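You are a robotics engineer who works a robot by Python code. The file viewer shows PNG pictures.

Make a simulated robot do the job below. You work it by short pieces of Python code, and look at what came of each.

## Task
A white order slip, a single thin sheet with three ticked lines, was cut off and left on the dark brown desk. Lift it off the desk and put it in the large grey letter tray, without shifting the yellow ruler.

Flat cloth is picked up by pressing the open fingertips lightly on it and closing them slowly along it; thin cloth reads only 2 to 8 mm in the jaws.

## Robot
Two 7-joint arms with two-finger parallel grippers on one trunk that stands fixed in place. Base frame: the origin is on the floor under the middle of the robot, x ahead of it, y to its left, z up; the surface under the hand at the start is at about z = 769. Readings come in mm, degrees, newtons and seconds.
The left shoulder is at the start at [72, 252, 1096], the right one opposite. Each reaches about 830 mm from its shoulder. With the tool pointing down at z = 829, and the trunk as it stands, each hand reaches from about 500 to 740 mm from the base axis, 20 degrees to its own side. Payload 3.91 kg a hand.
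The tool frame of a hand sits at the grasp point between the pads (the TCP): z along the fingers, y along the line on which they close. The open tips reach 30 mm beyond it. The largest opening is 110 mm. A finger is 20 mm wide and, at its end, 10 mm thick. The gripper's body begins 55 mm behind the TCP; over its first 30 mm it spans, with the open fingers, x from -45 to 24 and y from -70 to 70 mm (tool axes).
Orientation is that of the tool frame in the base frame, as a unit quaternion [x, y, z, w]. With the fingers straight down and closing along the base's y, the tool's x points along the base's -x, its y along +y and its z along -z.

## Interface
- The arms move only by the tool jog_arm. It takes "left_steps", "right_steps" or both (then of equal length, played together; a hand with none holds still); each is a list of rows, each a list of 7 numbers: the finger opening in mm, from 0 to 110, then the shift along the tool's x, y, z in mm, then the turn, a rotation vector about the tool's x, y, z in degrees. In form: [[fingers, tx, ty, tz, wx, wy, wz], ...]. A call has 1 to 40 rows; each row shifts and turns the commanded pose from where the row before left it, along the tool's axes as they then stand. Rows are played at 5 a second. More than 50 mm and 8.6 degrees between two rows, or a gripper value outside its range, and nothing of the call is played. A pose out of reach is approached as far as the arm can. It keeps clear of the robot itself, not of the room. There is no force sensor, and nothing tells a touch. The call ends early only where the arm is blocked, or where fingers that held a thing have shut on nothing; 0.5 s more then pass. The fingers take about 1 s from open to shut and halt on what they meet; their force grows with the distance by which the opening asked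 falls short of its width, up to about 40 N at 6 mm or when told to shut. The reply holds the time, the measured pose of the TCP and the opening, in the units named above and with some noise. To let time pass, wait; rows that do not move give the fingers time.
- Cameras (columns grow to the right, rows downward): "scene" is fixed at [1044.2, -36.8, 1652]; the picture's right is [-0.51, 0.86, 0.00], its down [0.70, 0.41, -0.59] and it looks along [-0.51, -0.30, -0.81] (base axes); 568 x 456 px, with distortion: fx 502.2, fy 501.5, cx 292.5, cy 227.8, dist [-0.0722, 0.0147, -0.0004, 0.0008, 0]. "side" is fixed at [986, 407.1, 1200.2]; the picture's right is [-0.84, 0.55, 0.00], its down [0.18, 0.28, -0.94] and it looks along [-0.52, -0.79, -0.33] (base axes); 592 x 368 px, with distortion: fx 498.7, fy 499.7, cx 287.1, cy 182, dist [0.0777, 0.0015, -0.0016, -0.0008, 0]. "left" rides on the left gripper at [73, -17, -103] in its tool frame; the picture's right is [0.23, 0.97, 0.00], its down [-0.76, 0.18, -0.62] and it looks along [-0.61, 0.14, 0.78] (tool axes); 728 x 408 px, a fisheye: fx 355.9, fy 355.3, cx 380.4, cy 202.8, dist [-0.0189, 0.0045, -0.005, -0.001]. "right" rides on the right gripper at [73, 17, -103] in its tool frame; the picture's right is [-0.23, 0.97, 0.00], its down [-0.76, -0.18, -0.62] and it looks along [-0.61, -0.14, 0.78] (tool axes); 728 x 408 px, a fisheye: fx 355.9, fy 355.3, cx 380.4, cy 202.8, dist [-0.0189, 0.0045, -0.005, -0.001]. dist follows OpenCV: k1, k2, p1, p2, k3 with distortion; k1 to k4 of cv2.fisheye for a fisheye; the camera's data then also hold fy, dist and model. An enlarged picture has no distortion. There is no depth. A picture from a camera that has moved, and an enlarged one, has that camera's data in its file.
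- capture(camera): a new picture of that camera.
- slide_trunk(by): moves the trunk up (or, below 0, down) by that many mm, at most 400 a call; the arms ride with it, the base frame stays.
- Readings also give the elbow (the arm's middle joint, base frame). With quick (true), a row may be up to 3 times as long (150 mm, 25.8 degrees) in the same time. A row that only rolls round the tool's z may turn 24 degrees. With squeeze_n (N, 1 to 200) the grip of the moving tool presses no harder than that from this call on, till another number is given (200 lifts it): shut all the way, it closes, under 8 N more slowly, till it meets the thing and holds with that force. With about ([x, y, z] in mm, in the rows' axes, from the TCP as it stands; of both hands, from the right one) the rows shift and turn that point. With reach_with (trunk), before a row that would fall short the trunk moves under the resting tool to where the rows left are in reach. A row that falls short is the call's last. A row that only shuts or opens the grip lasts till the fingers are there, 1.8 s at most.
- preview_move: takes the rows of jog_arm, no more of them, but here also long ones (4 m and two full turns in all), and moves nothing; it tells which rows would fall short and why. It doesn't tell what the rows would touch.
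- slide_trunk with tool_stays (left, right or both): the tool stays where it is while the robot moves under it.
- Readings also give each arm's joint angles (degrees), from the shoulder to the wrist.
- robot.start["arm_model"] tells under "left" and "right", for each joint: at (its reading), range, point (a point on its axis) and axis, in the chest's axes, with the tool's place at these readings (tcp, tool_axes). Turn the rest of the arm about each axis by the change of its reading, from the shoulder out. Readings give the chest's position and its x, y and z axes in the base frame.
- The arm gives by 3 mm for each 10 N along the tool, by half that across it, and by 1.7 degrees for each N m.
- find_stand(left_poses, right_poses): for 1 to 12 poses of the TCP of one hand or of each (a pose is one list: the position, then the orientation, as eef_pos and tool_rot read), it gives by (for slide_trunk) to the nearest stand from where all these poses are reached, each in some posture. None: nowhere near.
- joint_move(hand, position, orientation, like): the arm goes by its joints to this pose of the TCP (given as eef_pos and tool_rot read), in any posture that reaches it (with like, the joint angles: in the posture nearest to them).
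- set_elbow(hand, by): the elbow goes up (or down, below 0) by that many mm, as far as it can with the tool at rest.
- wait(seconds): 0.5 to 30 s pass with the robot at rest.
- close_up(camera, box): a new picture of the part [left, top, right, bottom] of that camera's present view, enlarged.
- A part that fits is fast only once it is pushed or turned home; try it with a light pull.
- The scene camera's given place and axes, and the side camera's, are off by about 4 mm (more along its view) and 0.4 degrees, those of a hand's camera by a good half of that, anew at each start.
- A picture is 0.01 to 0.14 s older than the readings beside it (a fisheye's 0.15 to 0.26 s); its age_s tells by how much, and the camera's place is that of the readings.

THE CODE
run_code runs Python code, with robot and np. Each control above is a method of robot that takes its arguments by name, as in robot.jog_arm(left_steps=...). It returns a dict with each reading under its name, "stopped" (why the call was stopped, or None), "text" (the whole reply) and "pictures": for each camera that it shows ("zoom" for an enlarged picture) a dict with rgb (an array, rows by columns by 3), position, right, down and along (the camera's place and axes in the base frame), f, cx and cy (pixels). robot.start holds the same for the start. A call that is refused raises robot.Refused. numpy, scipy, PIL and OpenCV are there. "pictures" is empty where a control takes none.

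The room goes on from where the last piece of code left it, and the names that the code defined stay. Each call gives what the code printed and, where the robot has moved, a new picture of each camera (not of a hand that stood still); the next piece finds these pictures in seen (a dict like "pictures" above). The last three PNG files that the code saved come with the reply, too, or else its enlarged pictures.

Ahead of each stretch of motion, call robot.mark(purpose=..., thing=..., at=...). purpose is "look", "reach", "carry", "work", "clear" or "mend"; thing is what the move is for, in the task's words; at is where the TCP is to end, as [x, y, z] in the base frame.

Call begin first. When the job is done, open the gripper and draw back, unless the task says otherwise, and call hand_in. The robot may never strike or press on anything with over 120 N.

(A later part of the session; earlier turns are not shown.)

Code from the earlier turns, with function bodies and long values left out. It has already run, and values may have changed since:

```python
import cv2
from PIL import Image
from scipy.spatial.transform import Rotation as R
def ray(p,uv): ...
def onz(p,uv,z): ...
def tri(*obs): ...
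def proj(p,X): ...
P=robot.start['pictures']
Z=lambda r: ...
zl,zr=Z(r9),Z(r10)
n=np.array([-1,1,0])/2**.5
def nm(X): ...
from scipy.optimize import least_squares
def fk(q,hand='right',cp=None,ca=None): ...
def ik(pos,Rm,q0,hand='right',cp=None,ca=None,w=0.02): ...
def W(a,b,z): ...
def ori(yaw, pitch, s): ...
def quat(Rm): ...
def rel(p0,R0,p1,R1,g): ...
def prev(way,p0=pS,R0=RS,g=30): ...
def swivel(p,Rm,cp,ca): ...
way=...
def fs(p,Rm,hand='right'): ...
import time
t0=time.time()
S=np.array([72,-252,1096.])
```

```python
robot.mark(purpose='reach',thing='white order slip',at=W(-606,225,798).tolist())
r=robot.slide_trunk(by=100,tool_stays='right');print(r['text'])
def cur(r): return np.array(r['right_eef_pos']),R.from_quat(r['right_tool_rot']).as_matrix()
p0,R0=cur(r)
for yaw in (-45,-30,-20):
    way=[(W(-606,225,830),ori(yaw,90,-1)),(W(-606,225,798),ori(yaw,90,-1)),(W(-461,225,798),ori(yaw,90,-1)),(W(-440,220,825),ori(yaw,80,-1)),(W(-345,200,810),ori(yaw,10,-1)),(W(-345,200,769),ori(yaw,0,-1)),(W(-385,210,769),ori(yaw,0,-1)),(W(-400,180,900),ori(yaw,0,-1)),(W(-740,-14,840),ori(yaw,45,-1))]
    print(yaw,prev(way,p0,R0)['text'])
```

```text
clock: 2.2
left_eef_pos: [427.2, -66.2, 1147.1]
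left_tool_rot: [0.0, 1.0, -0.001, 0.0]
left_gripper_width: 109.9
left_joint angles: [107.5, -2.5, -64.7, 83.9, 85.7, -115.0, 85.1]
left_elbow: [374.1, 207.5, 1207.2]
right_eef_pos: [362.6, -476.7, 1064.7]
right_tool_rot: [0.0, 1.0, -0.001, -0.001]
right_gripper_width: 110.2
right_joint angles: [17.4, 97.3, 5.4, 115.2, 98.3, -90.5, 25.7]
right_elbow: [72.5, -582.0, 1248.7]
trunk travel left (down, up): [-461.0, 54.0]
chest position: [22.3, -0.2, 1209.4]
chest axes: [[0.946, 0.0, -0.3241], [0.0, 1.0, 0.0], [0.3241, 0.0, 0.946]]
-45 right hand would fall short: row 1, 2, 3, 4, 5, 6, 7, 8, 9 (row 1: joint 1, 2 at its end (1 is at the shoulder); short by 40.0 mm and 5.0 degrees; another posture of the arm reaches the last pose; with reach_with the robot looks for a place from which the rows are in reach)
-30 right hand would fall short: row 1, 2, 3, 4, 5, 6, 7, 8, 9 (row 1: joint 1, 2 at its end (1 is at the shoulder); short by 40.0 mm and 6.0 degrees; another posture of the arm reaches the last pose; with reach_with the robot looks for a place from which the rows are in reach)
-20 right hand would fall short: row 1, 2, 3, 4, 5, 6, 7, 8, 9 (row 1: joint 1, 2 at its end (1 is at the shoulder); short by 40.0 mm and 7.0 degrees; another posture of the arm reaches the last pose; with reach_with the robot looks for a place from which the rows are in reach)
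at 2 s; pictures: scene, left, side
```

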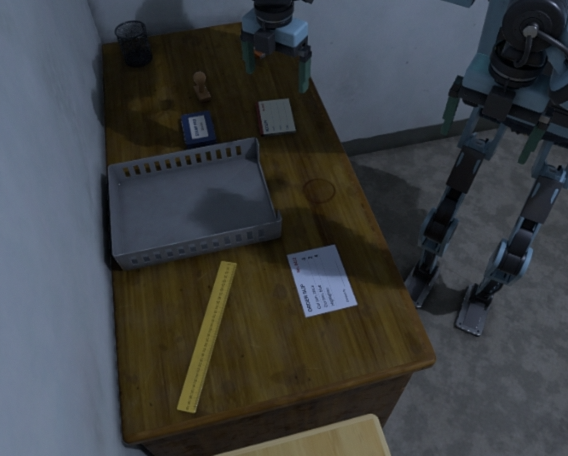

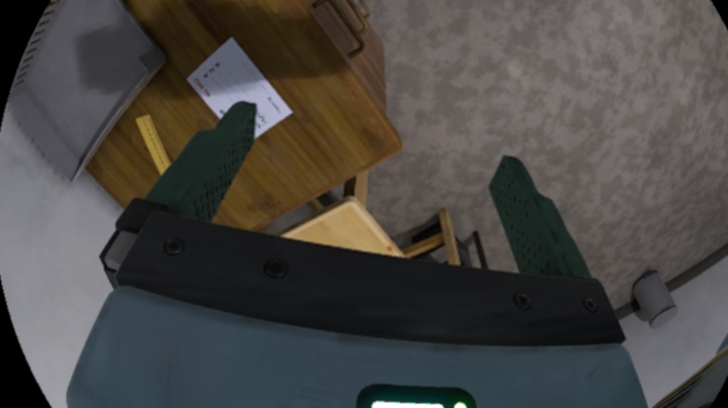

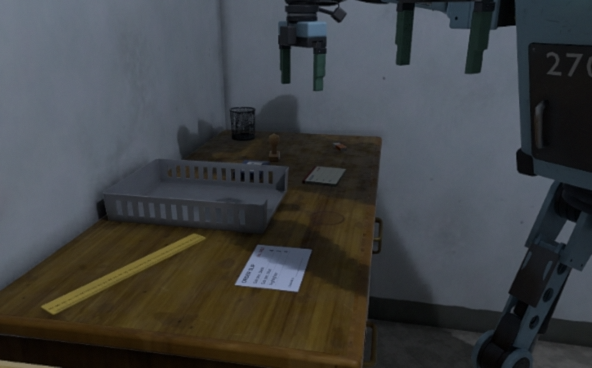

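```python
cp,ca=r['chest position'],r['chest axes'];qn=np.array(r['right_joint angles'])
YAW=-30
pA=W(-600,215,890);RA=ori(YAW,90,-1)
qA,e=ik(pA,RA,[60,25,-35,70,40,-95,-40],cp=cp,ca=ca);print(qA,e,fk(qA,cp=cp,ca=ca)[2][3])
for t in np.linspace(0,1,9):
    p,Rm,pts=fk(qn+(qA-qn)*t,cp=cp,ca=ca);print(p,nm(p),np.round(np.degrees(np.arccos(-Rm[2,2]))),pts[3])
way=[(W(-606,225,798),ori(YAW,90,-1)),(W(-461,225,798),ori(YAW,90,-1)),(W(-440,220,825),ori(YAW,80,-1)),(W(-345,200,810),ori(YAW,10,-1)),(W(-345,200,769),ori(YAW,0,-1)),(W(-385,210,769),ori(YAW,0,-1)),(W(-400,180,900),ori(YAW,0,-1)),(W(-740,-14,840),ori(YAW,45,-1))]
q=qA;p0,R0=pA,RA
for p1,R1 in way:
    rv=R.from_matrix(R1@R0.T).as_rotvec()
    for t in np.linspace(0,1,7)[1:]:
        q,e=ik(p0+(p1-p0)*t,R.from_rotvec(rv*t).as_matrix()@R0,q,cp=cp,ca=ca)
    p0,R0=p1,R1
    print('   ',q,round(e,1),'elbow',fk(q,cp=cp,ca=ca)[2][3])
```

```text
[  67.6   23.9  -34.2   73.3   42.  -106.1  -37. ] 0.0012930390699138238 [ 291.1 -371.5 1016. ]
[ 361.6 -475.7 1063.6] [-592.   -80.7 1063.6] 1.0 [  72.3 -581.9 1247.2]
[ 377.7 -500.9 1034.8] [-621.3  -87.1 1034.8] 3.0 [  72.  -584.8 1194.8]
[ 396.5 -511.4  999.1] [-642.   -81.3  999.1] 6.0 [  83.2 -578.4 1143.8]
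[ 419.8 -505.5  961. ] [-654.3  -60.6  961. ] 7.0 [ 105.1 -562.7 1097.4]
[ 448.1 -482.9  925.8] [-658.3  -24.6  925.8] 8.0 [ 135.8 -538.4 1058.8]
[ 480.2 -445.2  898.2] [-654.4   24.8  898.2] 8.0 [ 172.9 -506.1 1030.3]
[ 514.1 -395.1  881.8] [-642.9   84.1  881.8] 7.0 [ 213.4 -466.8 1013.3]
[ 547.  -336.3  878.8] [-624.6  149.   878.8] 4.0 [ 253.9 -421.5 1008.7]
[ 576.3 -272.2  890. ] [-600.  215.  890.] 1.0 [ 291.1 -371.5 1016. ]
    [ 65.3  19.7 -37.   58.7  38.4 -92.1 -41.9] 0.0 elbow [ 289.1 -347.1 1000. ]
    [  51.6   18.8  -40.    88.5   34.6 -102.6  -22.1] 0.0 elbow [ 233.9 -341.   944.8]
    [  49.6   20.3  -43.7  100.8   26.6 -105.7  -15.4] 0.0 elbow [ 222.9 -348.1  939.4]
    [  43.9   14.8  -87.8   96.6  -50.6 -112.7   11.5] 0.0 elbow [ 181.2 -308.4  904.8]
    [  42.4   10.6  -91.4   79.8  -57.3 -111.4   21.1] 0.0 elbow [ 173.  -284.   897.5]
    [  44.9   12.8  -89.5   78.6  -54.9 -107.1   22.4] 0.0 elbow [ 186.6 -296.7  905.4]
    [  49.5   24.8  -86.2  111.   -57.2 -115.     1.6] 0.0 elbow [ 203.  -364.5  933. ]
    [ 57.3  71.2 -66.2  95.8  21.2 -49.2  -6.6] 0.0 elbow [ 133.6 -558.3 1105.9]
at 2 s; pictures: none, as the robot has not moved
```

```python
from scipy.interpolate import PchipInterpolator
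def line(p0,R0,p1,R1,N,g0,g1,ease=True):
    rv=R.from_matrix(R1@R0.T).as_rotvec();out=[]
    for t in np.linspace(0,1,N+1)[1:]:
        s=(0.5*t+0.5*(3*t*t-2*t**3)) if ease else t
        out.append((p0+(p1-p0)*s,R.from_rotvec(rv*s).as_matrix()@R0,g0+(g1-g0)*t))
    return out
def torows(p0,R0,poses):
    rows=[]
    for p,Rm,g in poses:
        rows.append(rel(p0,R0,p,Rm,g));p0,R0=p,Rm
    return rows
pA=W(-596,205,935)
qA,e=ik(pA,RA,[70,28,-45,75,50,-100,-35],cp=cp,ca=ca);print(qA)
robot.mark(purpose='reach',thing='white order slip',at=W(-606,225,798).tolist())
r=robot.joint_move(hand='right',position=pA.tolist(),orientation=quat(RA),like=qA.tolist());print(r['text'])
p0,R0=cur(r)
pv=prev(way,p0,R0);print(pv['text'])
if not r['stopped'] and np.linalg.norm(p0-pA)<5:
    pc,Rc=W(-606,225,819),RA
    r=robot.jog_arm(right_steps=torows(pA,RA,line(pA,RA,pc,Rc,6,110,24)));print(r['text'])
```

```text
[  73.3   30.4  -41.9   79.2   53.2 -107.9  -30.3]
clock: 5.3
left_eef_pos: [426.5, -65.9, 1147.7]
left_tool_rot: [0.0, 1.0, -0.001, 0.0]
left_gripper_width: 109.9
left_joint angles: [107.4, -2.5, -64.7, 83.9, 85.7, -114.9, 85.1]
left_elbow: [373.9, 210.5, 1210.7]
right_eef_pos: [565.8, -275.5, 935.2]
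right_tool_rot: [-0.497, 0.868, 0.001, -0.002]
right_gripper_width: 110.2
right_joint angles: [72.9, 30.2, -41.6, 79.1, 52.9, -108.0, -30.2]
right_elbow: [297.0, -402.8, 1046.8]
trunk travel left (down, up): [-461.0, 54.0]
chest position: [23.3, 0.6, 1211.5]
chest axes: [[0.9467, 0.0, -0.3221], [0.0, 1.0, -0.0001], [0.3221, 0.0001, 0.9467]]
every row is in reach
clock: 7.0
left_eef_pos: [426.5, -66.0, 1148.0]
left_tool_rot: [0.0, 1.0, -0.001, 0.001]
left_gripper_width: 109.9
left_joint angles: [107.5, -2.5, -64.7, 84.0, 85.7, -115.0, 85.1]
left_elbow: [372.7, 206.0, 1208.9]
right_eef_pos: [587.2, -270.2, 817.2]
right_tool_rot: [-0.503, 0.865, -0.002, -0.001]
right_gripper_width: 23.7
right_joint angles: [70.1, 24.8, -48.8, 61.5, 49.2, -90.5, -36.7]
right_elbow: [293.1, -372.7, 1024.0]
right joints allow a turn about the tool's z of: [250.0, -140.0]
trunk travel left (down, up): [-461.0, 54.0]
chest position: [23.5, 0.5, 1211.1]
chest axes: [[0.9463, 0.0, -0.3231], [0.0, 1.0, 0.0], [0.3231, 0.0, 0.9463]]
at 7 s; pictures: scene, right, side
```

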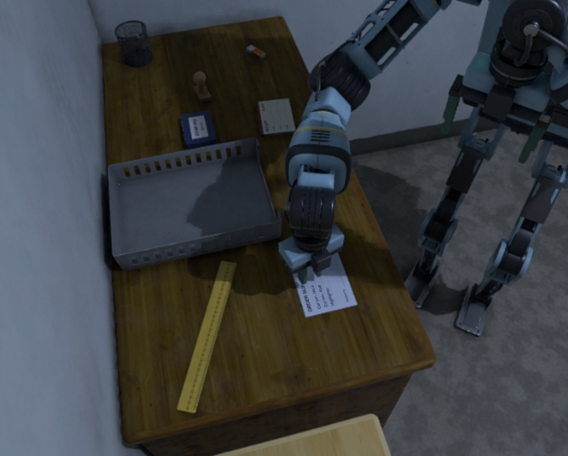

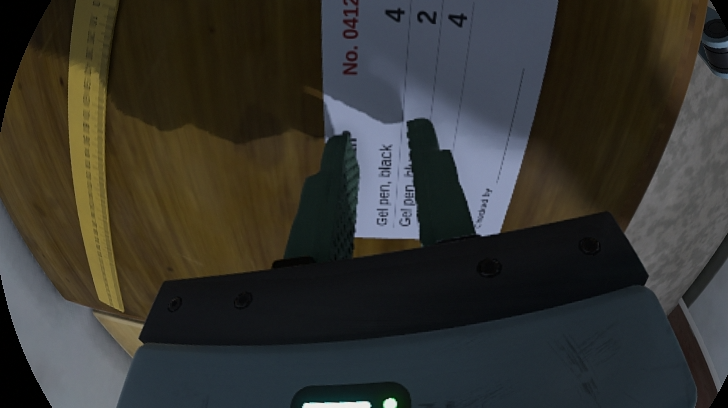

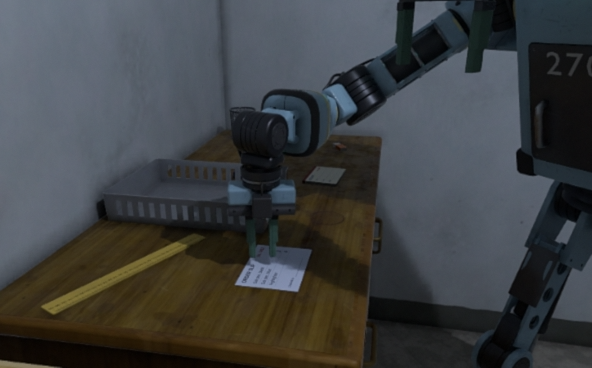

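```python
c=robot.capture(camera='right');print(c['text']);h=c['pictures']['right']
print({k:v for k,v in h.items() if k!='rgb'})
def edgepts(img,rows,u0,u1,sign):
    g=cv2.GaussianBlur(img[...,2].astype(float),(0,0),0.8);out=[]
    for v in rows:
        d=sign*np.gradient(g[v]);u=u0+np.argmax(d[u0:u1]);a,b,cc=d[u-1:u+2]
        out.append((u+0.5*(a-cc)/(a-2*b+cc),v))
    return out
L=edgepts(h['rgb'],range(5,120,15),305,335,1);Rr=edgepts(h['rgb'],range(5,220,25),490,580,-1)
for z in (767,769,771):
    a=np.array([nm(onz(h,uv,z)) for uv in L]);b=np.array([nm(onz(h,uv,z)) for uv in Rr])
    print(z,a[:,0],b[:,0],np.median(b[:,0])-np.median(a[:,0]))
p0,R0=cur(r)
w=r['right_gripper_width']/2
print(proj(h,[p0+R0@np.array([x,y,30]) for x in(-10,10) for y in (-w-10,-w,w,w+10)]))
z1=robot.close_up(camera='right',box=[300,80,470,190])
z2=robot.close_up(camera='side',box=[220,225,320,295])
```

```text
taken
{'position': array([ 536.1, -322.8,  920.8]), 'right': array([-0.7,  0.7, -0. ]), 'down': array([0.5, 0.6, 0.6]), 'along': array([ 0.4,  0.5, -0.8]), 'f': 355.9, 'cx': 380.4, 'cy': 202.8, 'fy': 355.3, 'dist': array([-0.,  0., -0., -0.]), 'model': 'fisheye', 'age_s': 0.237}
767 [-632.1 -632.1 -632.2 -632.3 -632.3 -632.3 -632.3 -632.4] [-528.9 -529.  -529.1 -529.1 -529.2 -529.1 -529.3 -529.3 -529.4] 103.1404795455403
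769 [-631.8 -631.8 -631.8 -632.  -632.  -632.  -632.  -632.1] [-529.9 -530.  -530.1 -530.1 -530.2 -530.2 -530.3 -530.4 -530.4] 101.79925094286739
771 [-631.5 -631.5 -631.5 -631.6 -631.7 -631.6 -631.6 -631.7] [-531.  -531.  -531.1 -531.1 -531.2 -531.2 -531.4 -531.4 -531.4] 100.4580223401947
[[335.7 171.8]
 [356.9 167.4]
 [409.2 157.1]
 [431.6 152.8]
 [321.9 133.9]
 [344.3 128.6]
 [400.  116.7]
 [423.9 112. ]]
at 7 s; pictures: 168_zoom.png, 169_zoom.png
```

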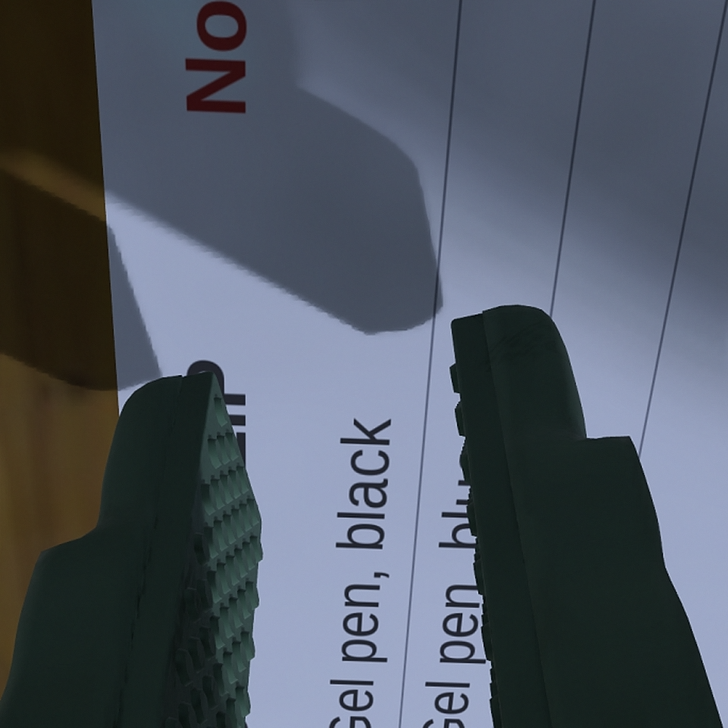

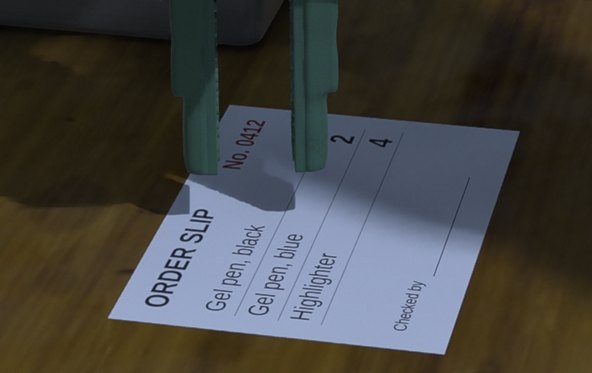

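```python
def toolray(p,uv):
    o,d=ray(p,uv)
    C=np.stack([p['right'],p['down'],p['along']])
    return C@d
p0,R0=cur(r)
Cn=np.stack([h['right'],h['down'],h['along']])@R0   # camera axes in tool frame (rows)
on=R0.T@(h['position']-p0);print(on,np.round(Cn,3).tolist())
im=Image.fromarray(P['right']['rgb'][140:200,230:290]).resize((720,720),Image.BICUBIC);im=Image.fromarray(np.clip(np.array(im)*2.0,0,255).astype('uint8'));im.save('tip.png')
obs=[(toolray(Z(z1),(213,372)),-23.7/2),(toolray(Z(z1),(452,319)),23.7/2),(toolray(zr,(41,364)),55.1),(toolray(P['right'],(259,155.7)),-55.1)]
def f(x):
    o=np.array([73,17,-103])+x[:3];Rr_=R.from_rotvec(np.radians(x[3:6])).as_matrix();res=[]
    for d,y in obs:
        X=np.array([9.5+x[7],y+np.sign(y)*x[6],30]);dd=Rr_@Cn.T@d
        res+=list(np.cross(X-o,dd)/0.2)
    return np.r_[res,x[:3]/2.5,x[3:6]/0.25,(x[6]-0.7)/1,x[7]/1]
s=least_squares(f,np.zeros(8));print(np.round(s.x,2).tolist(),s.fun[:12])
cal=s.x
def fix(p):
    C=np.stack([p['right'],p['down'],p['along']]);Rt=C.T@Cn
    D=Rt@R.from_rotvec(np.radians(cal[3:6])).as_matrix()@Rt.T
    q=dict(p);q['position']=p['position']+Rt@cal[:3]
    for k in('right','down','along'):q[k]=D@p[k]
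    return q
for z in (767,769,771):
    a=np.array([nm(onz(fix(h),uv,z)) for uv in L]);b=np.array([nm(onz(fix(h),uv,z)) for uv in Rr])
    print(z,np.median(a[:,0]),np.median(b[:,0]),np.median(b[:,0])-np.median(a[:,0]))
    print([nm(onz(fix(zr),uv,z)) for uv in [(42.5,465),(168.5,338),(311.5,452)]])
```

```text
[  71.4   18.1 -103.4] [[-0.229, 0.973, 0.0], [-0.761, -0.179, -0.623], [-0.607, -0.143, 0.782]]
[1.34, -0.34, -2.21, -0.01, 0.01, -0.02, 0.83, -0.21] [-0.1  0.  -0.  -0.3  0.7 -0.1  0.3 -0.5  0.3  0.1 -0.2 -0.1]
767 -633.2671354336919 -528.6395835241823 104.62755190950963
[array([-634. ,  154.8,  767. ]), array([-528.9,  155.4,  767. ]), array([-529.3,  304.3,  767. ])]
769 -632.9433031125357 -529.6570343622261 103.28626875030955
[array([-633.5,  153.5,  769. ]), array([-528.9,  154. ,  769. ]), array([-529.3,  302.2,  769. ])]
771 -632.6194707913796 -530.6744852002702 101.94498559110946
[array([-633. ,  152.1,  771. ]), array([-528.9,  152.6,  771. ]), array([-529.3,  300.1,  771. ])]
at 7 s; pictures: tip.png
```

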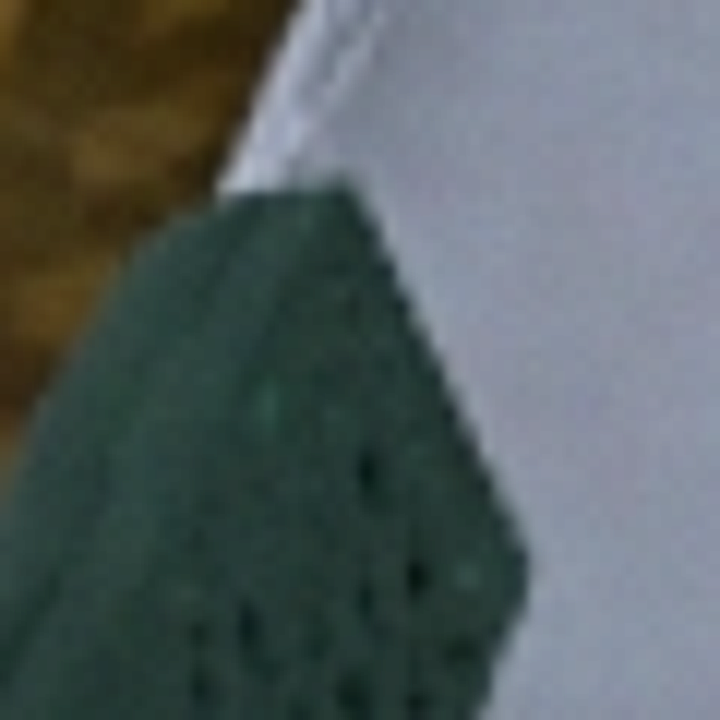

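```python
def avgcam(N=12):
    ps=[robot.capture(camera='right')['pictures']['right'] for _ in range(N)]
    q=dict(ps[-1])
    for k in('position','right','down','along'): q[k]=np.mean([p[k] for p in ps],0)
    q['rgb']=np.mean([p['rgb'] for p in ps],0).astype('uint8')
    Rt=np.stack([q['right'],q['down'],q['along']]).T@Cn
    return q,q['position']-Rt@np.array([73,17,-103]),Rt,np.std([p['position'] for p in ps],0)
h0,t0_,Rt0,sd=avgcam();print(nm(t0_),sd,np.round(Rt0[:,2],4).tolist())
p1=W(-604,225,797.5)
rows=torows(pc,Rc,[(pc+(p1-pc)*s,Rc,24) for s in (0.35,0.62,0.8,0.92,1.0)])
r=robot.jog_arm(right_steps=rows);pc=p1;print(r['stopped'],r['right_eef_pos'],r['right_tool_rot'])
h1,t1_,Rt1,sd=avgcam();print(nm(t1_),sd,np.round(Rt1[:,2],4).tolist())
z3=robot.close_up(camera='right',box=[300,80,470,190])
z4=robot.close_up(camera='side',box=[220,225,320,295])
```

```text
[-604.7  225.4  817.6] [0. 0. 0.] [0.0003, -0.0045, -0.9999]
None [586.4, -268.9, 801.0] [-0.502, 0.865, -0.002, -0.001]
[-604.   224.   800.2] [0. 0. 0.] [0.0012, -0.0039, -1.0]
at 8 s; pictures: scene, right, side, 195_zoom.png, 196_zoom.png
```

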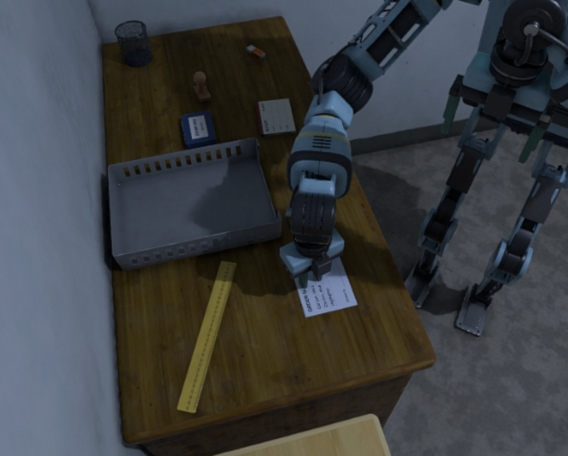

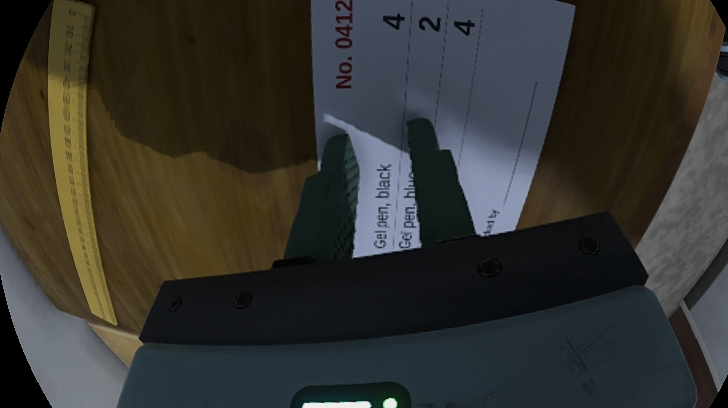

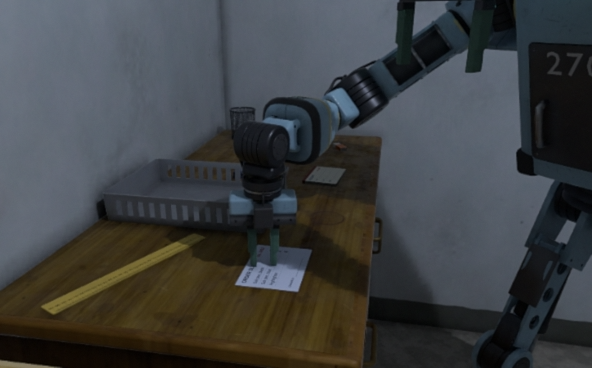

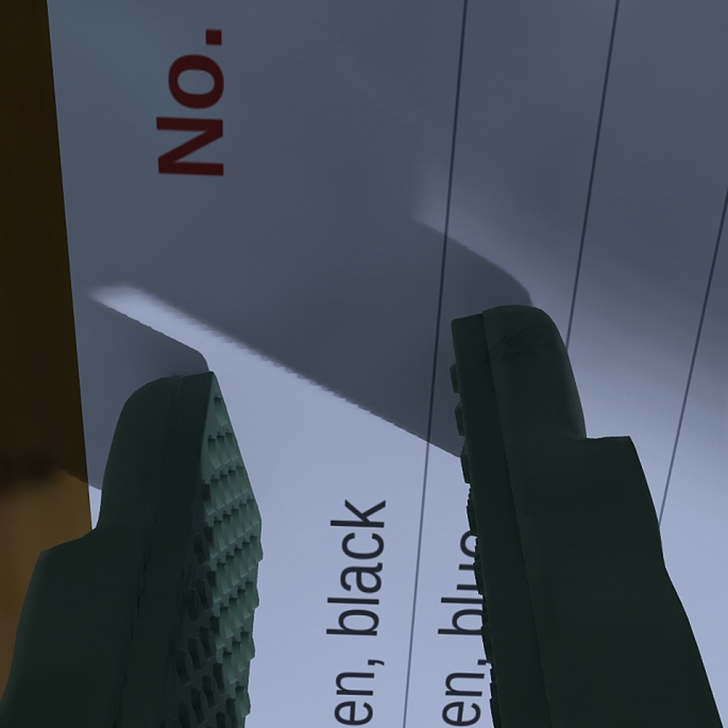

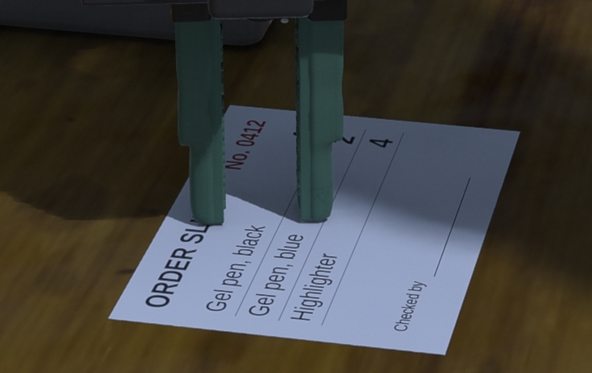

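```python
L1=edgepts(h1['rgb'],range(5,110,15),295,325,1);R1=edgepts(h1['rgb'],range(30,220,25),500,590,-1)
for z in (767,769,771):
    a=np.array([nm(onz(fix(h1),uv,z)) for uv in L1]);b=np.array([nm(onz(fix(h1),uv,z)) for uv in R1])
    wd=np.median(b[:,0])-np.median(a[:,0]);H1=(fix(h1)['position'][2]-z)*105/wd
    print(z,np.median(a[:,0]),np.median(b[:,0]),wd,H1)
H0=(fix(h)['position'][2]-767)*105/104.63;print('descended',H0-H1)
press=21.5-(H0-H1);up=float(np.clip(press-2.2,0,2));print(press,up)
robot.mark(purpose='work',thing='white order slip',at=W(-460,225,799).tolist())
poses=[(pc+n*d+np.array([0,0,up]),Rc,24) for d in (2,7,15,25,35,45,53)]
r=robot.jog_arm(right_steps=torows(pc,Rc,poses));pc=poses[-1][0]
print(r['stopped'],nm(cur(r)[0]),r['right_tool_rot'],r['right_gripper_width'],nm(pc))
z5=robot.close_up(camera='side',box=[240,225,400,325])
```

```text
767 -633.8465439449226 -528.1517892831845 105.6947546617381 137.69902687946373
769 -633.4624554348961 -529.2927660169656 104.1696894179305 137.6990268794637
771 -633.0783669248697 -530.4337427507469 102.64462417412278 137.69902687946384
descended 18.863802575608332
2.6361974243916677 0.43619742439166753
None [-553.   225.4  800. ] [-0.502, 0.865, -0.002, 0.0] 23.5 [-551.   225.   797.9]
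at 10 s; pictures: scene, right, side, 199_zoom.png
```

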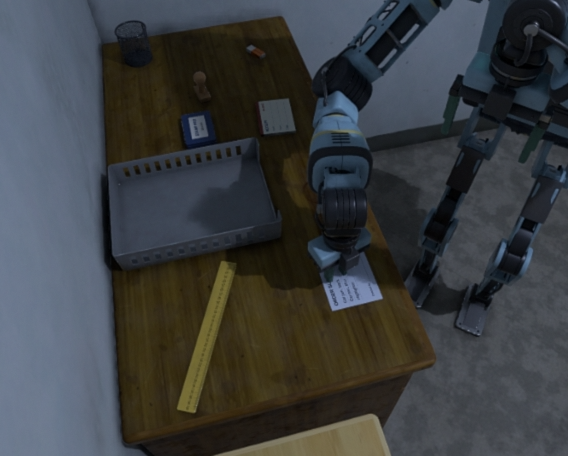

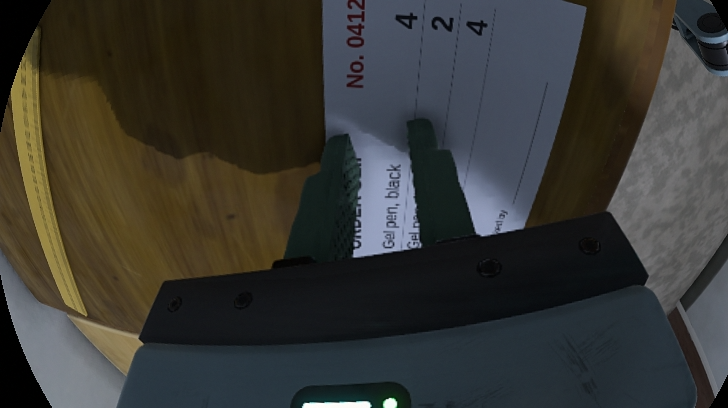

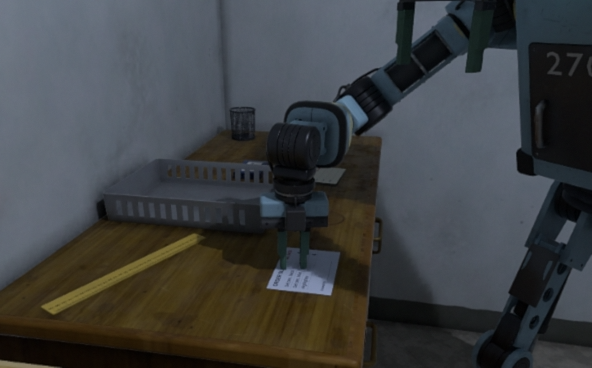

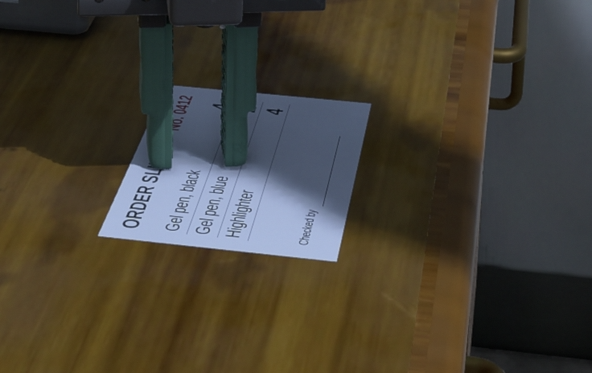

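```python
h2=fix(seen['right'])
L2=edgepts(h2['rgb'],range(5,110,15),310,335,1);R2=edgepts(h2['rgb'],range(30,220,25),510,600,-1)
zz=h2['position'][2]-H1;print(zz)
print(np.array([nm(onz(h2,uv,zz)) for uv in L2])[:,0],np.array([nm(onz(h2,uv,zz)) for uv in R2])[:,:2].T)
E2=edgepts(h2['rgb'],range(60,210,25),610,690,1)
print(E2);print(np.array([nm(onz(h2,uv,zz)) for uv in E2])[:,:2].T, nm(h2['position']))
print('side',[nm(onz(Z(z5),uv,777)) for uv in [(371,103),(337,261),(98,237)]],[nm(onz(Z(z5),uv,768)) for uv in [(497,5),(480,200),(465,360)]],nm(Z(z5)['position']))
z6=robot.close_up(camera='side',box=[320,310,400,368])
z7=robot.close_up(camera='scene',box=[385,325,460,390])
```

```text
767.8099993480275
[-574.7 -574.8 -574.8 -574.9 -574.7 -574.9 -575. ] [[-468.7 -468.8 -468.8 -468.9 -468.9 -468.9 -469.  -469.3]
 [ 162.8  174.5  186.4  198.8  211.8  225.6  240.5  256.7]]
[(np.float64(662.6912141364157), 60), (np.float64(655.565252568529), 85), (np.float64(647.1589979746998), 110), (np.float64(638.0469150998983), 135), (np.float64(627.9809493486118), 160), (np.float64(617.173642300016), 185)]
[[-416.5 -416.5 -416.7 -416.9 -417.  -417.1]
 [ 164.9  178.7  193.   207.9  223.6  240.4]] [-552.9  148.9  905.5]
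side [array([-482.5,  164.9,  777. ]), array([-481.2,  310.6,  777. ]), array([-583.9,  312.9,  777. ])] [array([-427.4,   14. ,  768. ]), array([-425.4,  232.2,  768. ]), array([-424.7,  357. ,  768. ])] [-409.3  985.1 1200.2]
at 10 s; pictures: 201_zoom.png, 202_zoom.png
```

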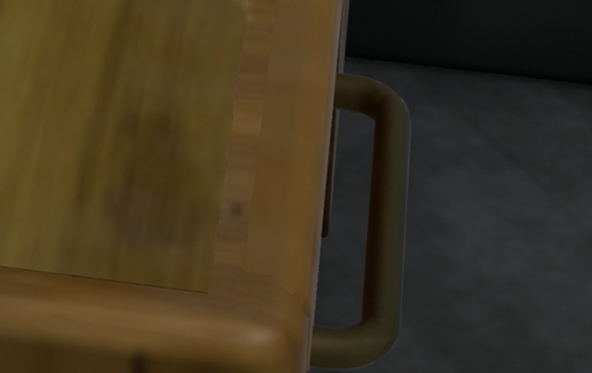

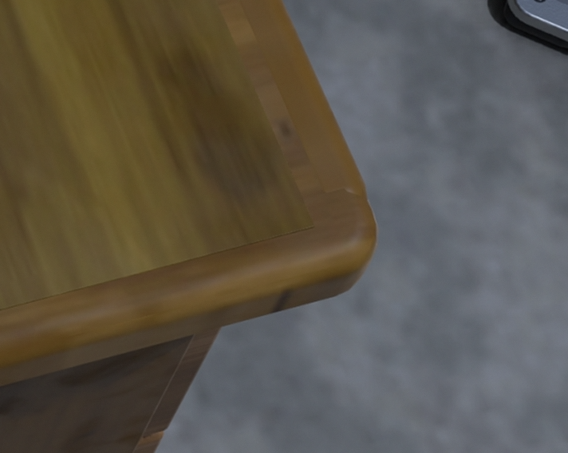

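```python
poses=[(pc+n*d,Rc,24) for d in (4,12,23,35,47,59,70,80,87,91)]
rows=torows(pc,Rc,poses);print(robot.preview_move(right_steps=rows)['text'])
r=robot.jog_arm(right_steps=rows);pc=poses[-1][0]
print(r['text']);print(nm(cur(r)[0]),nm(pc))
z8=robot.close_up(camera='side',box=[300,235,420,315])
z9=robot.close_up(camera='scene',box=[330,210,450,315])
print('side',nm(onz(Z(z8),(300,200),777)))
```

```text
every row is in reach
clock: 12.0
left_eef_pos: [426.3, -65.9, 1148.1]
left_tool_rot: [0.0, 1.0, -0.001, 0.001]
left_gripper_width: 109.9
left_joint angles: [107.5, -2.5, -64.6, 83.9, 85.7, -115.0, 85.2]
left_elbow: [374.3, 207.0, 1209.4]
right_eef_pos: [483.8, -166.1, 801.2]
right_tool_rot: [-0.502, 0.865, -0.002, 0.0]
right_gripper_width: 23.5
right_joint angles: [58.5, 25.0, -52.7, 88.8, 44.9, -96.5, -14.4]
right_elbow: [258.2, -373.8, 975.0]
right joints allow a turn about the tool's z of: [230.0, -170.0]
trunk travel left (down, up): [-461.0, 54.0]
chest position: [22.5, -0.8, 1210.5]
chest axes: [[0.9463, 0.0, -0.3234], [0.0, 1.0, -0.0001], [0.3234, 0.0001, 0.9463]]
[-459.5  224.6  801.2] [-460.   225.   797.9]
side [-439.6  248.5  777. ]
at 12 s; pictures: scene, right, side, 205_zoom.png, 206_zoom.png
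```

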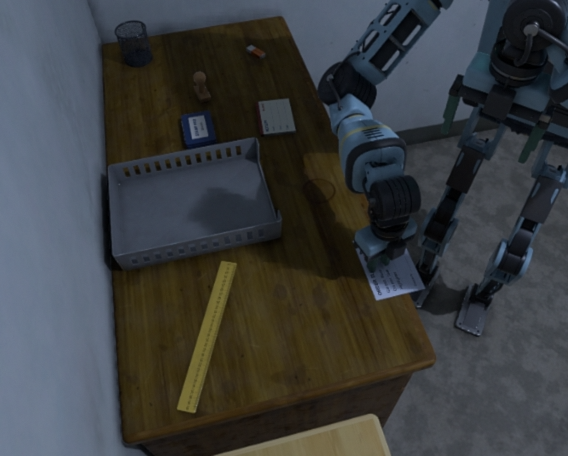

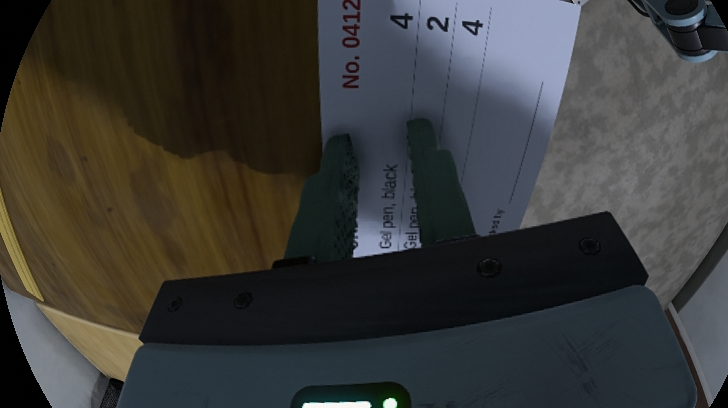

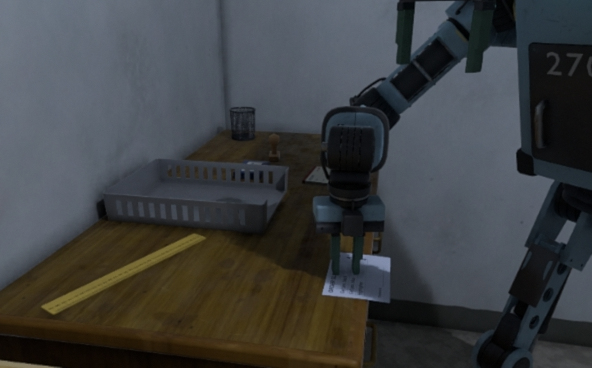

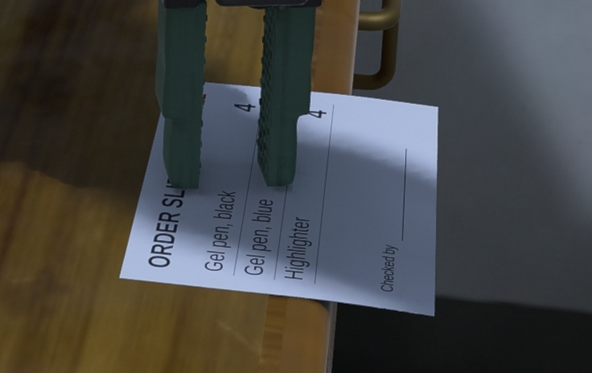

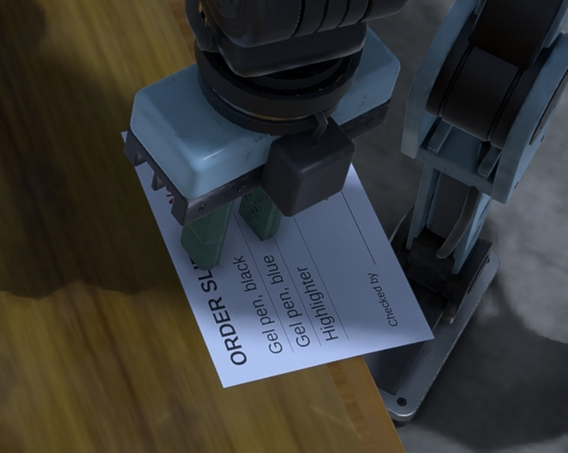

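```python
def campose(p,pos,Rt):
    q=dict(p);q['position']=pos+Rt@(np.array([73,17,-103])+cal[:3])
    C=Cn@Rt.T
    q['right'],q['down'],q['along']=C
    return q
h3=campose(seen['right'],W(-460,225,800.5),Rc)
R3=edgepts(h3['rgb'],range(60,220,25),510,590,-1)
print(np.array([nm(onz(h3,uv,769)) for uv in R3])[:,:2].T)
def spline(keys,N):
    K=np.array(keys,float);f=PchipInterpolator(K[:,0],K[:,1:]);out=[]
    for t in np.linspace(K[0,0],K[-1,0],N+1)[1:]:
        a,b,z,yaw,pit,g=f(t);Rm=ori(yaw,pit,-1)
        out.append((W(a,b,z)-30*Rm[:,2],Rm,g))
    return out
keys=[(0,-460,225,pc[2]-30,YAW,90,24),(1,-460,225,773,YAW,90,24),(2,-459,225,785,YAW,88,24),(4,-448,223,800,YAW,73,24),(8,-408,218,808,YAW,41,24),(11,-374,214,802,YAW,17,24),(13,-364,213,783,YAW,3,24),(15,-364,213,769,YAW,0,24)]
poses=spline(keys,15);rows=torows(pc,Rc,poses)
print(np.array(rows))
pv=robot.preview_move(right_steps=rows);print(pv['text'])
if 'every row' in pv['text']:
    robot.mark(purpose='reach',thing='white order slip',at=W(-380,217,769).tolist())
    r=robot.jog_arm(right_steps=rows);pc,Rc=poses[-1][:2]
    print(r['text']);print(nm(cur(r)[0]),nm(pc))
    z8=robot.close_up(camera='side',box=[310,240,450,330])
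    z9=robot.close_up(camera='scene',box=[350,210,470,315])
```

```text
[[-381.8 -382.  -382.1 -394.  -394.1 -394.3 -377.4]
 [ 177.8  189.7  202.   216.2  229.8  244.5  260.2]]
[[ 24.   -0.    0.   -5.1   0.    0.    0. ]
 [ 24.   -0.3   2.  -12.    2.   -0.    0. ]
 [ 24.   -0.4   7.2  -9.    6.3   0.   -0. ]
 [ 24.   -0.5  10.5  -6.6   8.7  -0.    0. ]
 [ 24.   -1.   11.   -5.1   7.8  -0.   -0. ]
 [ 24.   -1.4  12.2  -6.2   8.   -0.   -0. ]
 [ 24.   -1.6  12.5  -7.    8.1   0.    0. ]
 [ 24.   -1.6  12.   -7.3   8.1   0.   -0. ]
 [ 24.   -1.7  12.7  -8.2   8.1  -0.    0. ]
 [ 24.   -1.8  12.8  -9.    8.1   0.    0. ]
 [ 24.   -1.4  10.8  -7.    7.7   0.    0. ]
 [ 24.   -1.1  14.2  -3.6   8.2  -0.   -0. ]
 [ 24.   -0.5  14.   -1.5   5.8   0.   -0. ]
 [ 24.   -0.    8.7   0.4   2.1  -0.   -0. ]
 [ 24.    0.    6.9   0.1   0.9   0.    0. ]]
every row is in reach
Traceback (most recent call last):
  File "code20", line 22, in <module>
    r=robot.jog_arm(right_steps=rows);pc,Rc=poses[-1][:2]
Refused: row 4 steps farther than a row can; nothing moved
at 12 s; pictures: scene, side
```

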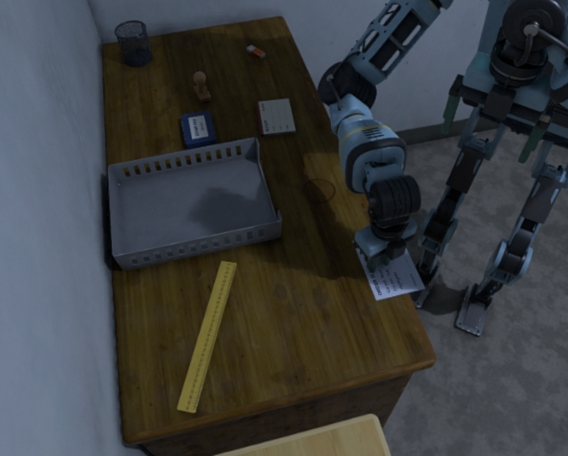

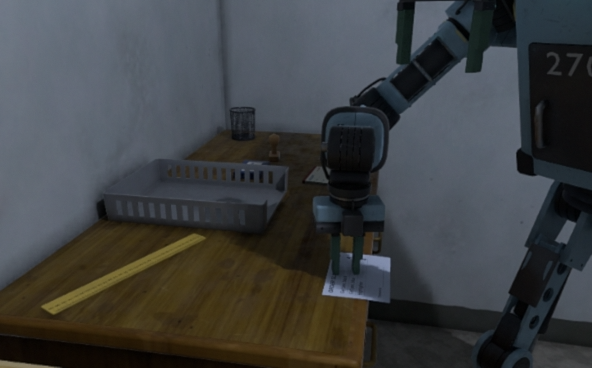

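```python
keys=[(0,-460,225,pc[2]-30,YAW,90,24),(1,-460,225,773,YAW,90,24),(2,-459,225,785,YAW,88,24),(4,-448,223,800,YAW,73,24),(8,-406,218,809,YAW,41,24),(11,-371,214,803,YAW,17,24),(13,-362,213,784,YAW,3,24),(15,-362,213,769,YAW,0,24)]
poses=spline(keys,18);rows=torows(pc,Rc,poses)
pv=robot.preview_move(right_steps=rows);print(pv['text'])
if 'every row' in pv['text']:
    robot.mark(purpose='reach',thing='white order slip',at=W(-380,217,769).tolist())
    r=robot.jog_arm(right_steps=rows);pc,Rc=poses[-1][:2]
    print(r['text']);print(nm(cur(r)[0]),nm(pc))
    z8=robot.close_up(camera='side',box=[310,240,450,330])
    z9=robot.close_up(camera='scene',box=[350,210,470,315])
```

```text
every row is in reach
clock: 16.1
left_eef_pos: [426.4, -66.0, 1148.0]
left_tool_rot: [0.0, 1.0, -0.001, 0.001]
left_gripper_width: 109.9
left_joint angles: [107.5, -2.5, -64.6, 83.9, 85.7, -115.0, 85.2]
left_elbow: [371.8, 212.0, 1212.0]
right_eef_pos: [380.9, -91.7, 768.4]
right_tool_rot: [-0.353, 0.614, -0.612, 0.351]
right_gripper_width: 23.6
right_joint angles: [38.3, 8.7, -86.5, 78.4, -62.5, -108.7, 19.0]
right_elbow: [156.5, -272.9, 893.9]
right joints allow a turn about the tool's z of: [150.0, -190.0]
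trunk travel left (down, up): [-461.0, 54.0]
chest position: [22.7, -0.9, 1210.6]
chest axes: [[0.9462, 0.0, -0.3235], [0.0, 1.0, 0.0], [0.3235, 0.0, 0.9462]]
[-334.2  204.5  768.4] [-333.   205.2  769. ]
at 16 s; pictures: scene, right, side, 213_zoom.png, 214_zoom.png
```

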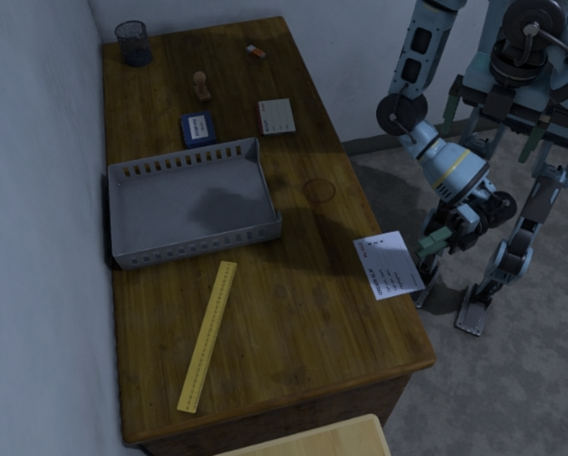

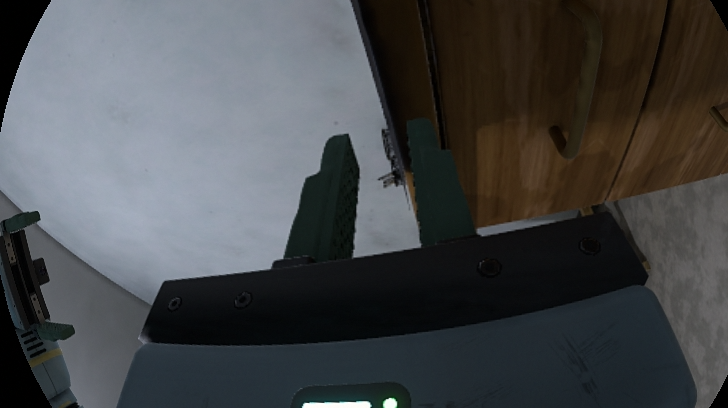

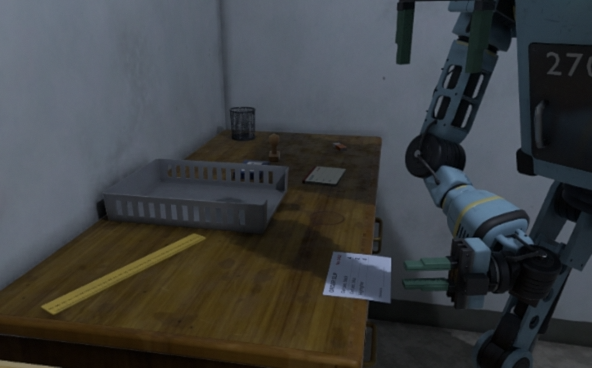

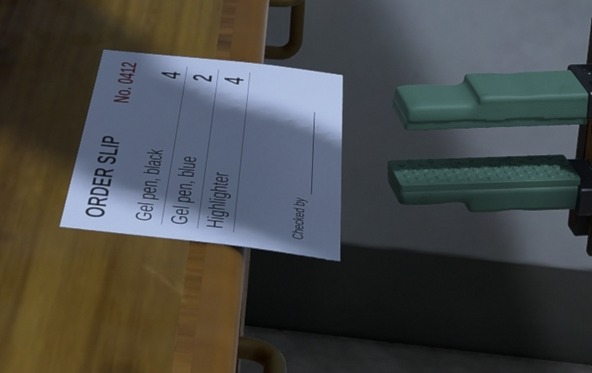

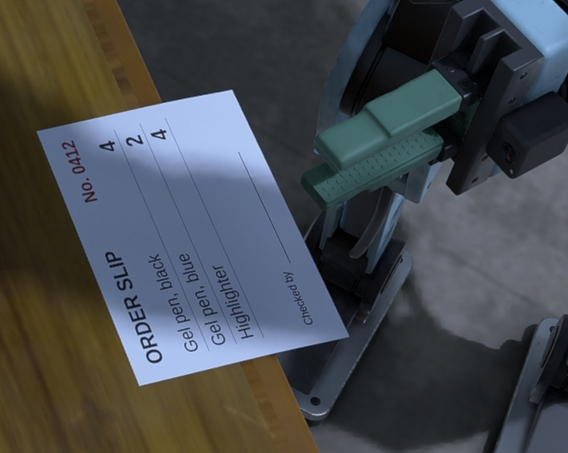

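```python
z10=robot.close_up(camera='right',box=[300,0,460,240])
zz=Z(z10)
# side camera: finger corner, slip edge, desk edge (that camera reads heights ~7 high)
print('finger',nm(onz(Z(z8),(388,162),765)),'slip',nm(onz(Z(z8),(342,150),775)),'desk',nm(onz(Z(z8),(264,45),768)),nm(onz(Z(z8),(244,270),768)))
p0,R0=cur(r)
img=zz['rgb'].copy();img=np.clip(img*1.5,0,255).astype('uint8')
q=dict(zz);q['position']=zz['position']+R0@cal[:3]
for dz,col in ((0,(255,0,0)),(-5,(0,255,0)),(-10,(0,255,255))):
    for u,v in proj(q,[W(-383,b,p0[2]+dz) for b in (152,190,225,260,300)]): cv2.circle(img,(int(u),int(v)),2,col,-1)
Image.fromarray(img).save('edge.png')
```

```text
finger [-372.4  216.9  765. ] slip [-391.3  228.7  775. ] desk [-426.7  128.9  768. ] [-425.1  312.2  768. ]
at 16 s; pictures: edge.png
```

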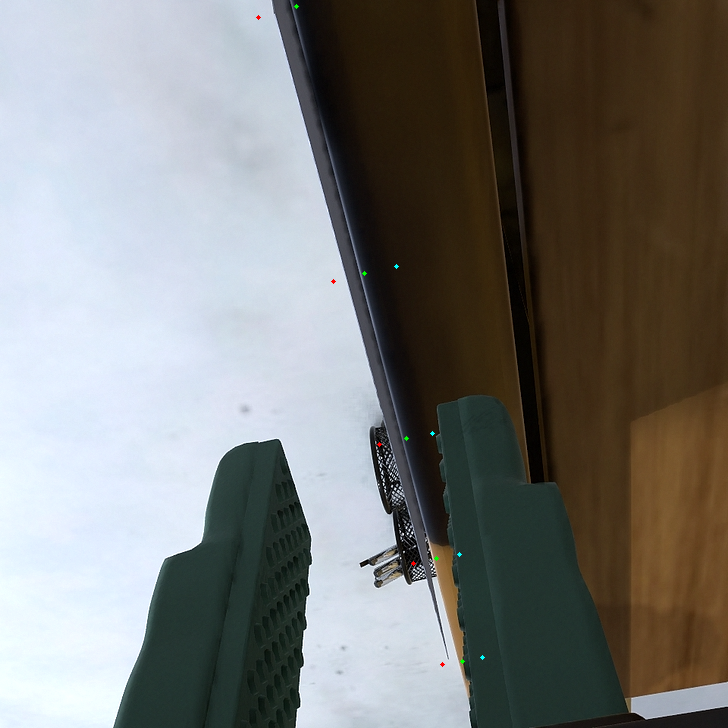

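```python
p1=pc+49*Rc[:,2]+np.array([0,0,0.5])
poses=line(pc,Rc,p1,Rc,5,24,24)+[(p1,Rc,0)]
r=robot.jog_arm(right_steps=torows(pc,Rc,poses));pc=p1
print(r['stopped'],nm(cur(r)[0]),nm(pc),r['right_gripper_width'],r['right_joint angles'])
z8=robot.close_up(camera='side',box=[310,240,450,330])
z10=robot.close_up(camera='right',box=[300,0,460,240])
```

```text
None [-379.2  217.6  769.2] [-380.4  217.9  769.5] 1.7 [36.8, 10.3, -77.2, 77.3, -65.9, -99.7, 17.9]
at 18 s; pictures: scene, right, side, 218_zoom.png, 219_zoom.png
```

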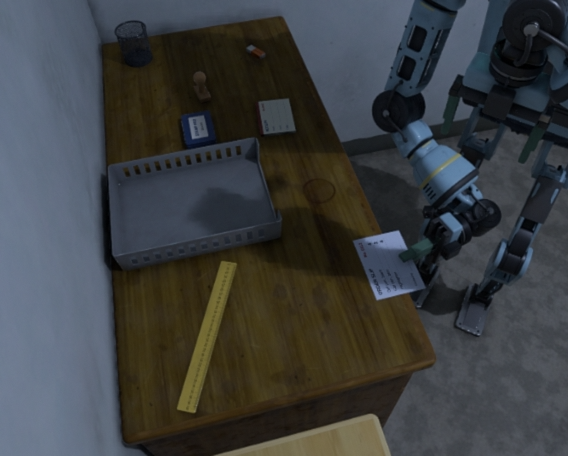

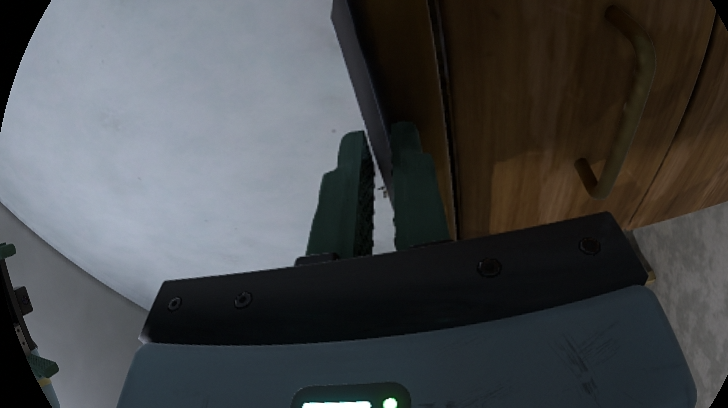

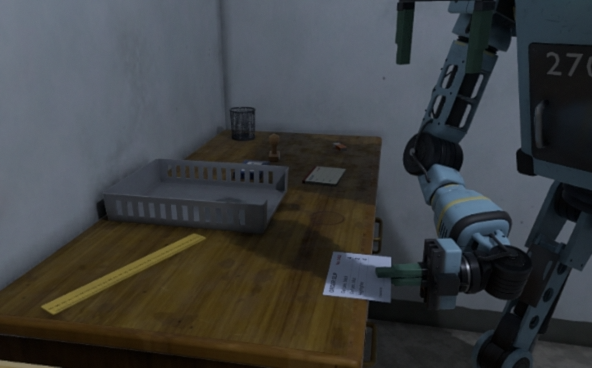

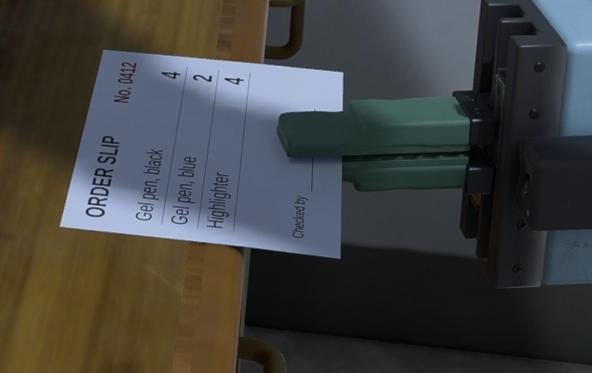

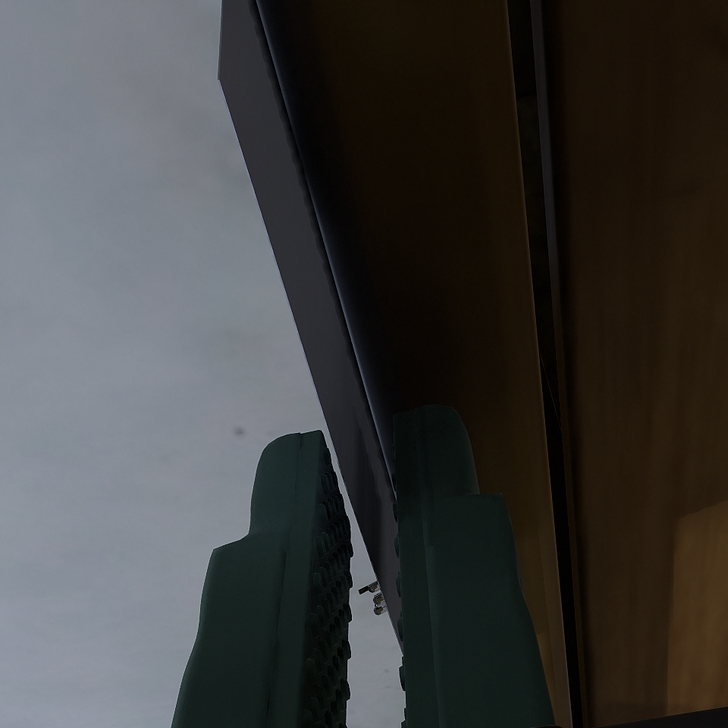

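```python
robot.mark(purpose='carry',thing='white order slip',at=W(-750,-14,840).tolist())
poses=[(pc+np.array([0,0,d]),Rc,0) for d in (0.5,4,12,23,34)]
r=robot.jog_arm(right_steps=torows(pc,Rc,poses));pc=poses[-1][0]
print(r['stopped'],nm(cur(r)[0]),nm(pc),r['right_gripper_width'],r['right_joint angles'])
z8=robot.close_up(camera='side',box=[310,220,450,310])
z10=robot.close_up(camera='right',box=[300,0,460,240])
z9=robot.close_up(camera='scene',box=[350,200,470,305])
```

```text
None [-381.1  216.9  803.9] [-380.4  217.9  803.5] 1.7 [36.5, 12.4, -75.3, 85.6, -67.0, -100.4, 11.3]
at 19 s; pictures: scene, right, side, 222_zoom.png, 223_zoom.png, 224_zoom.png
```

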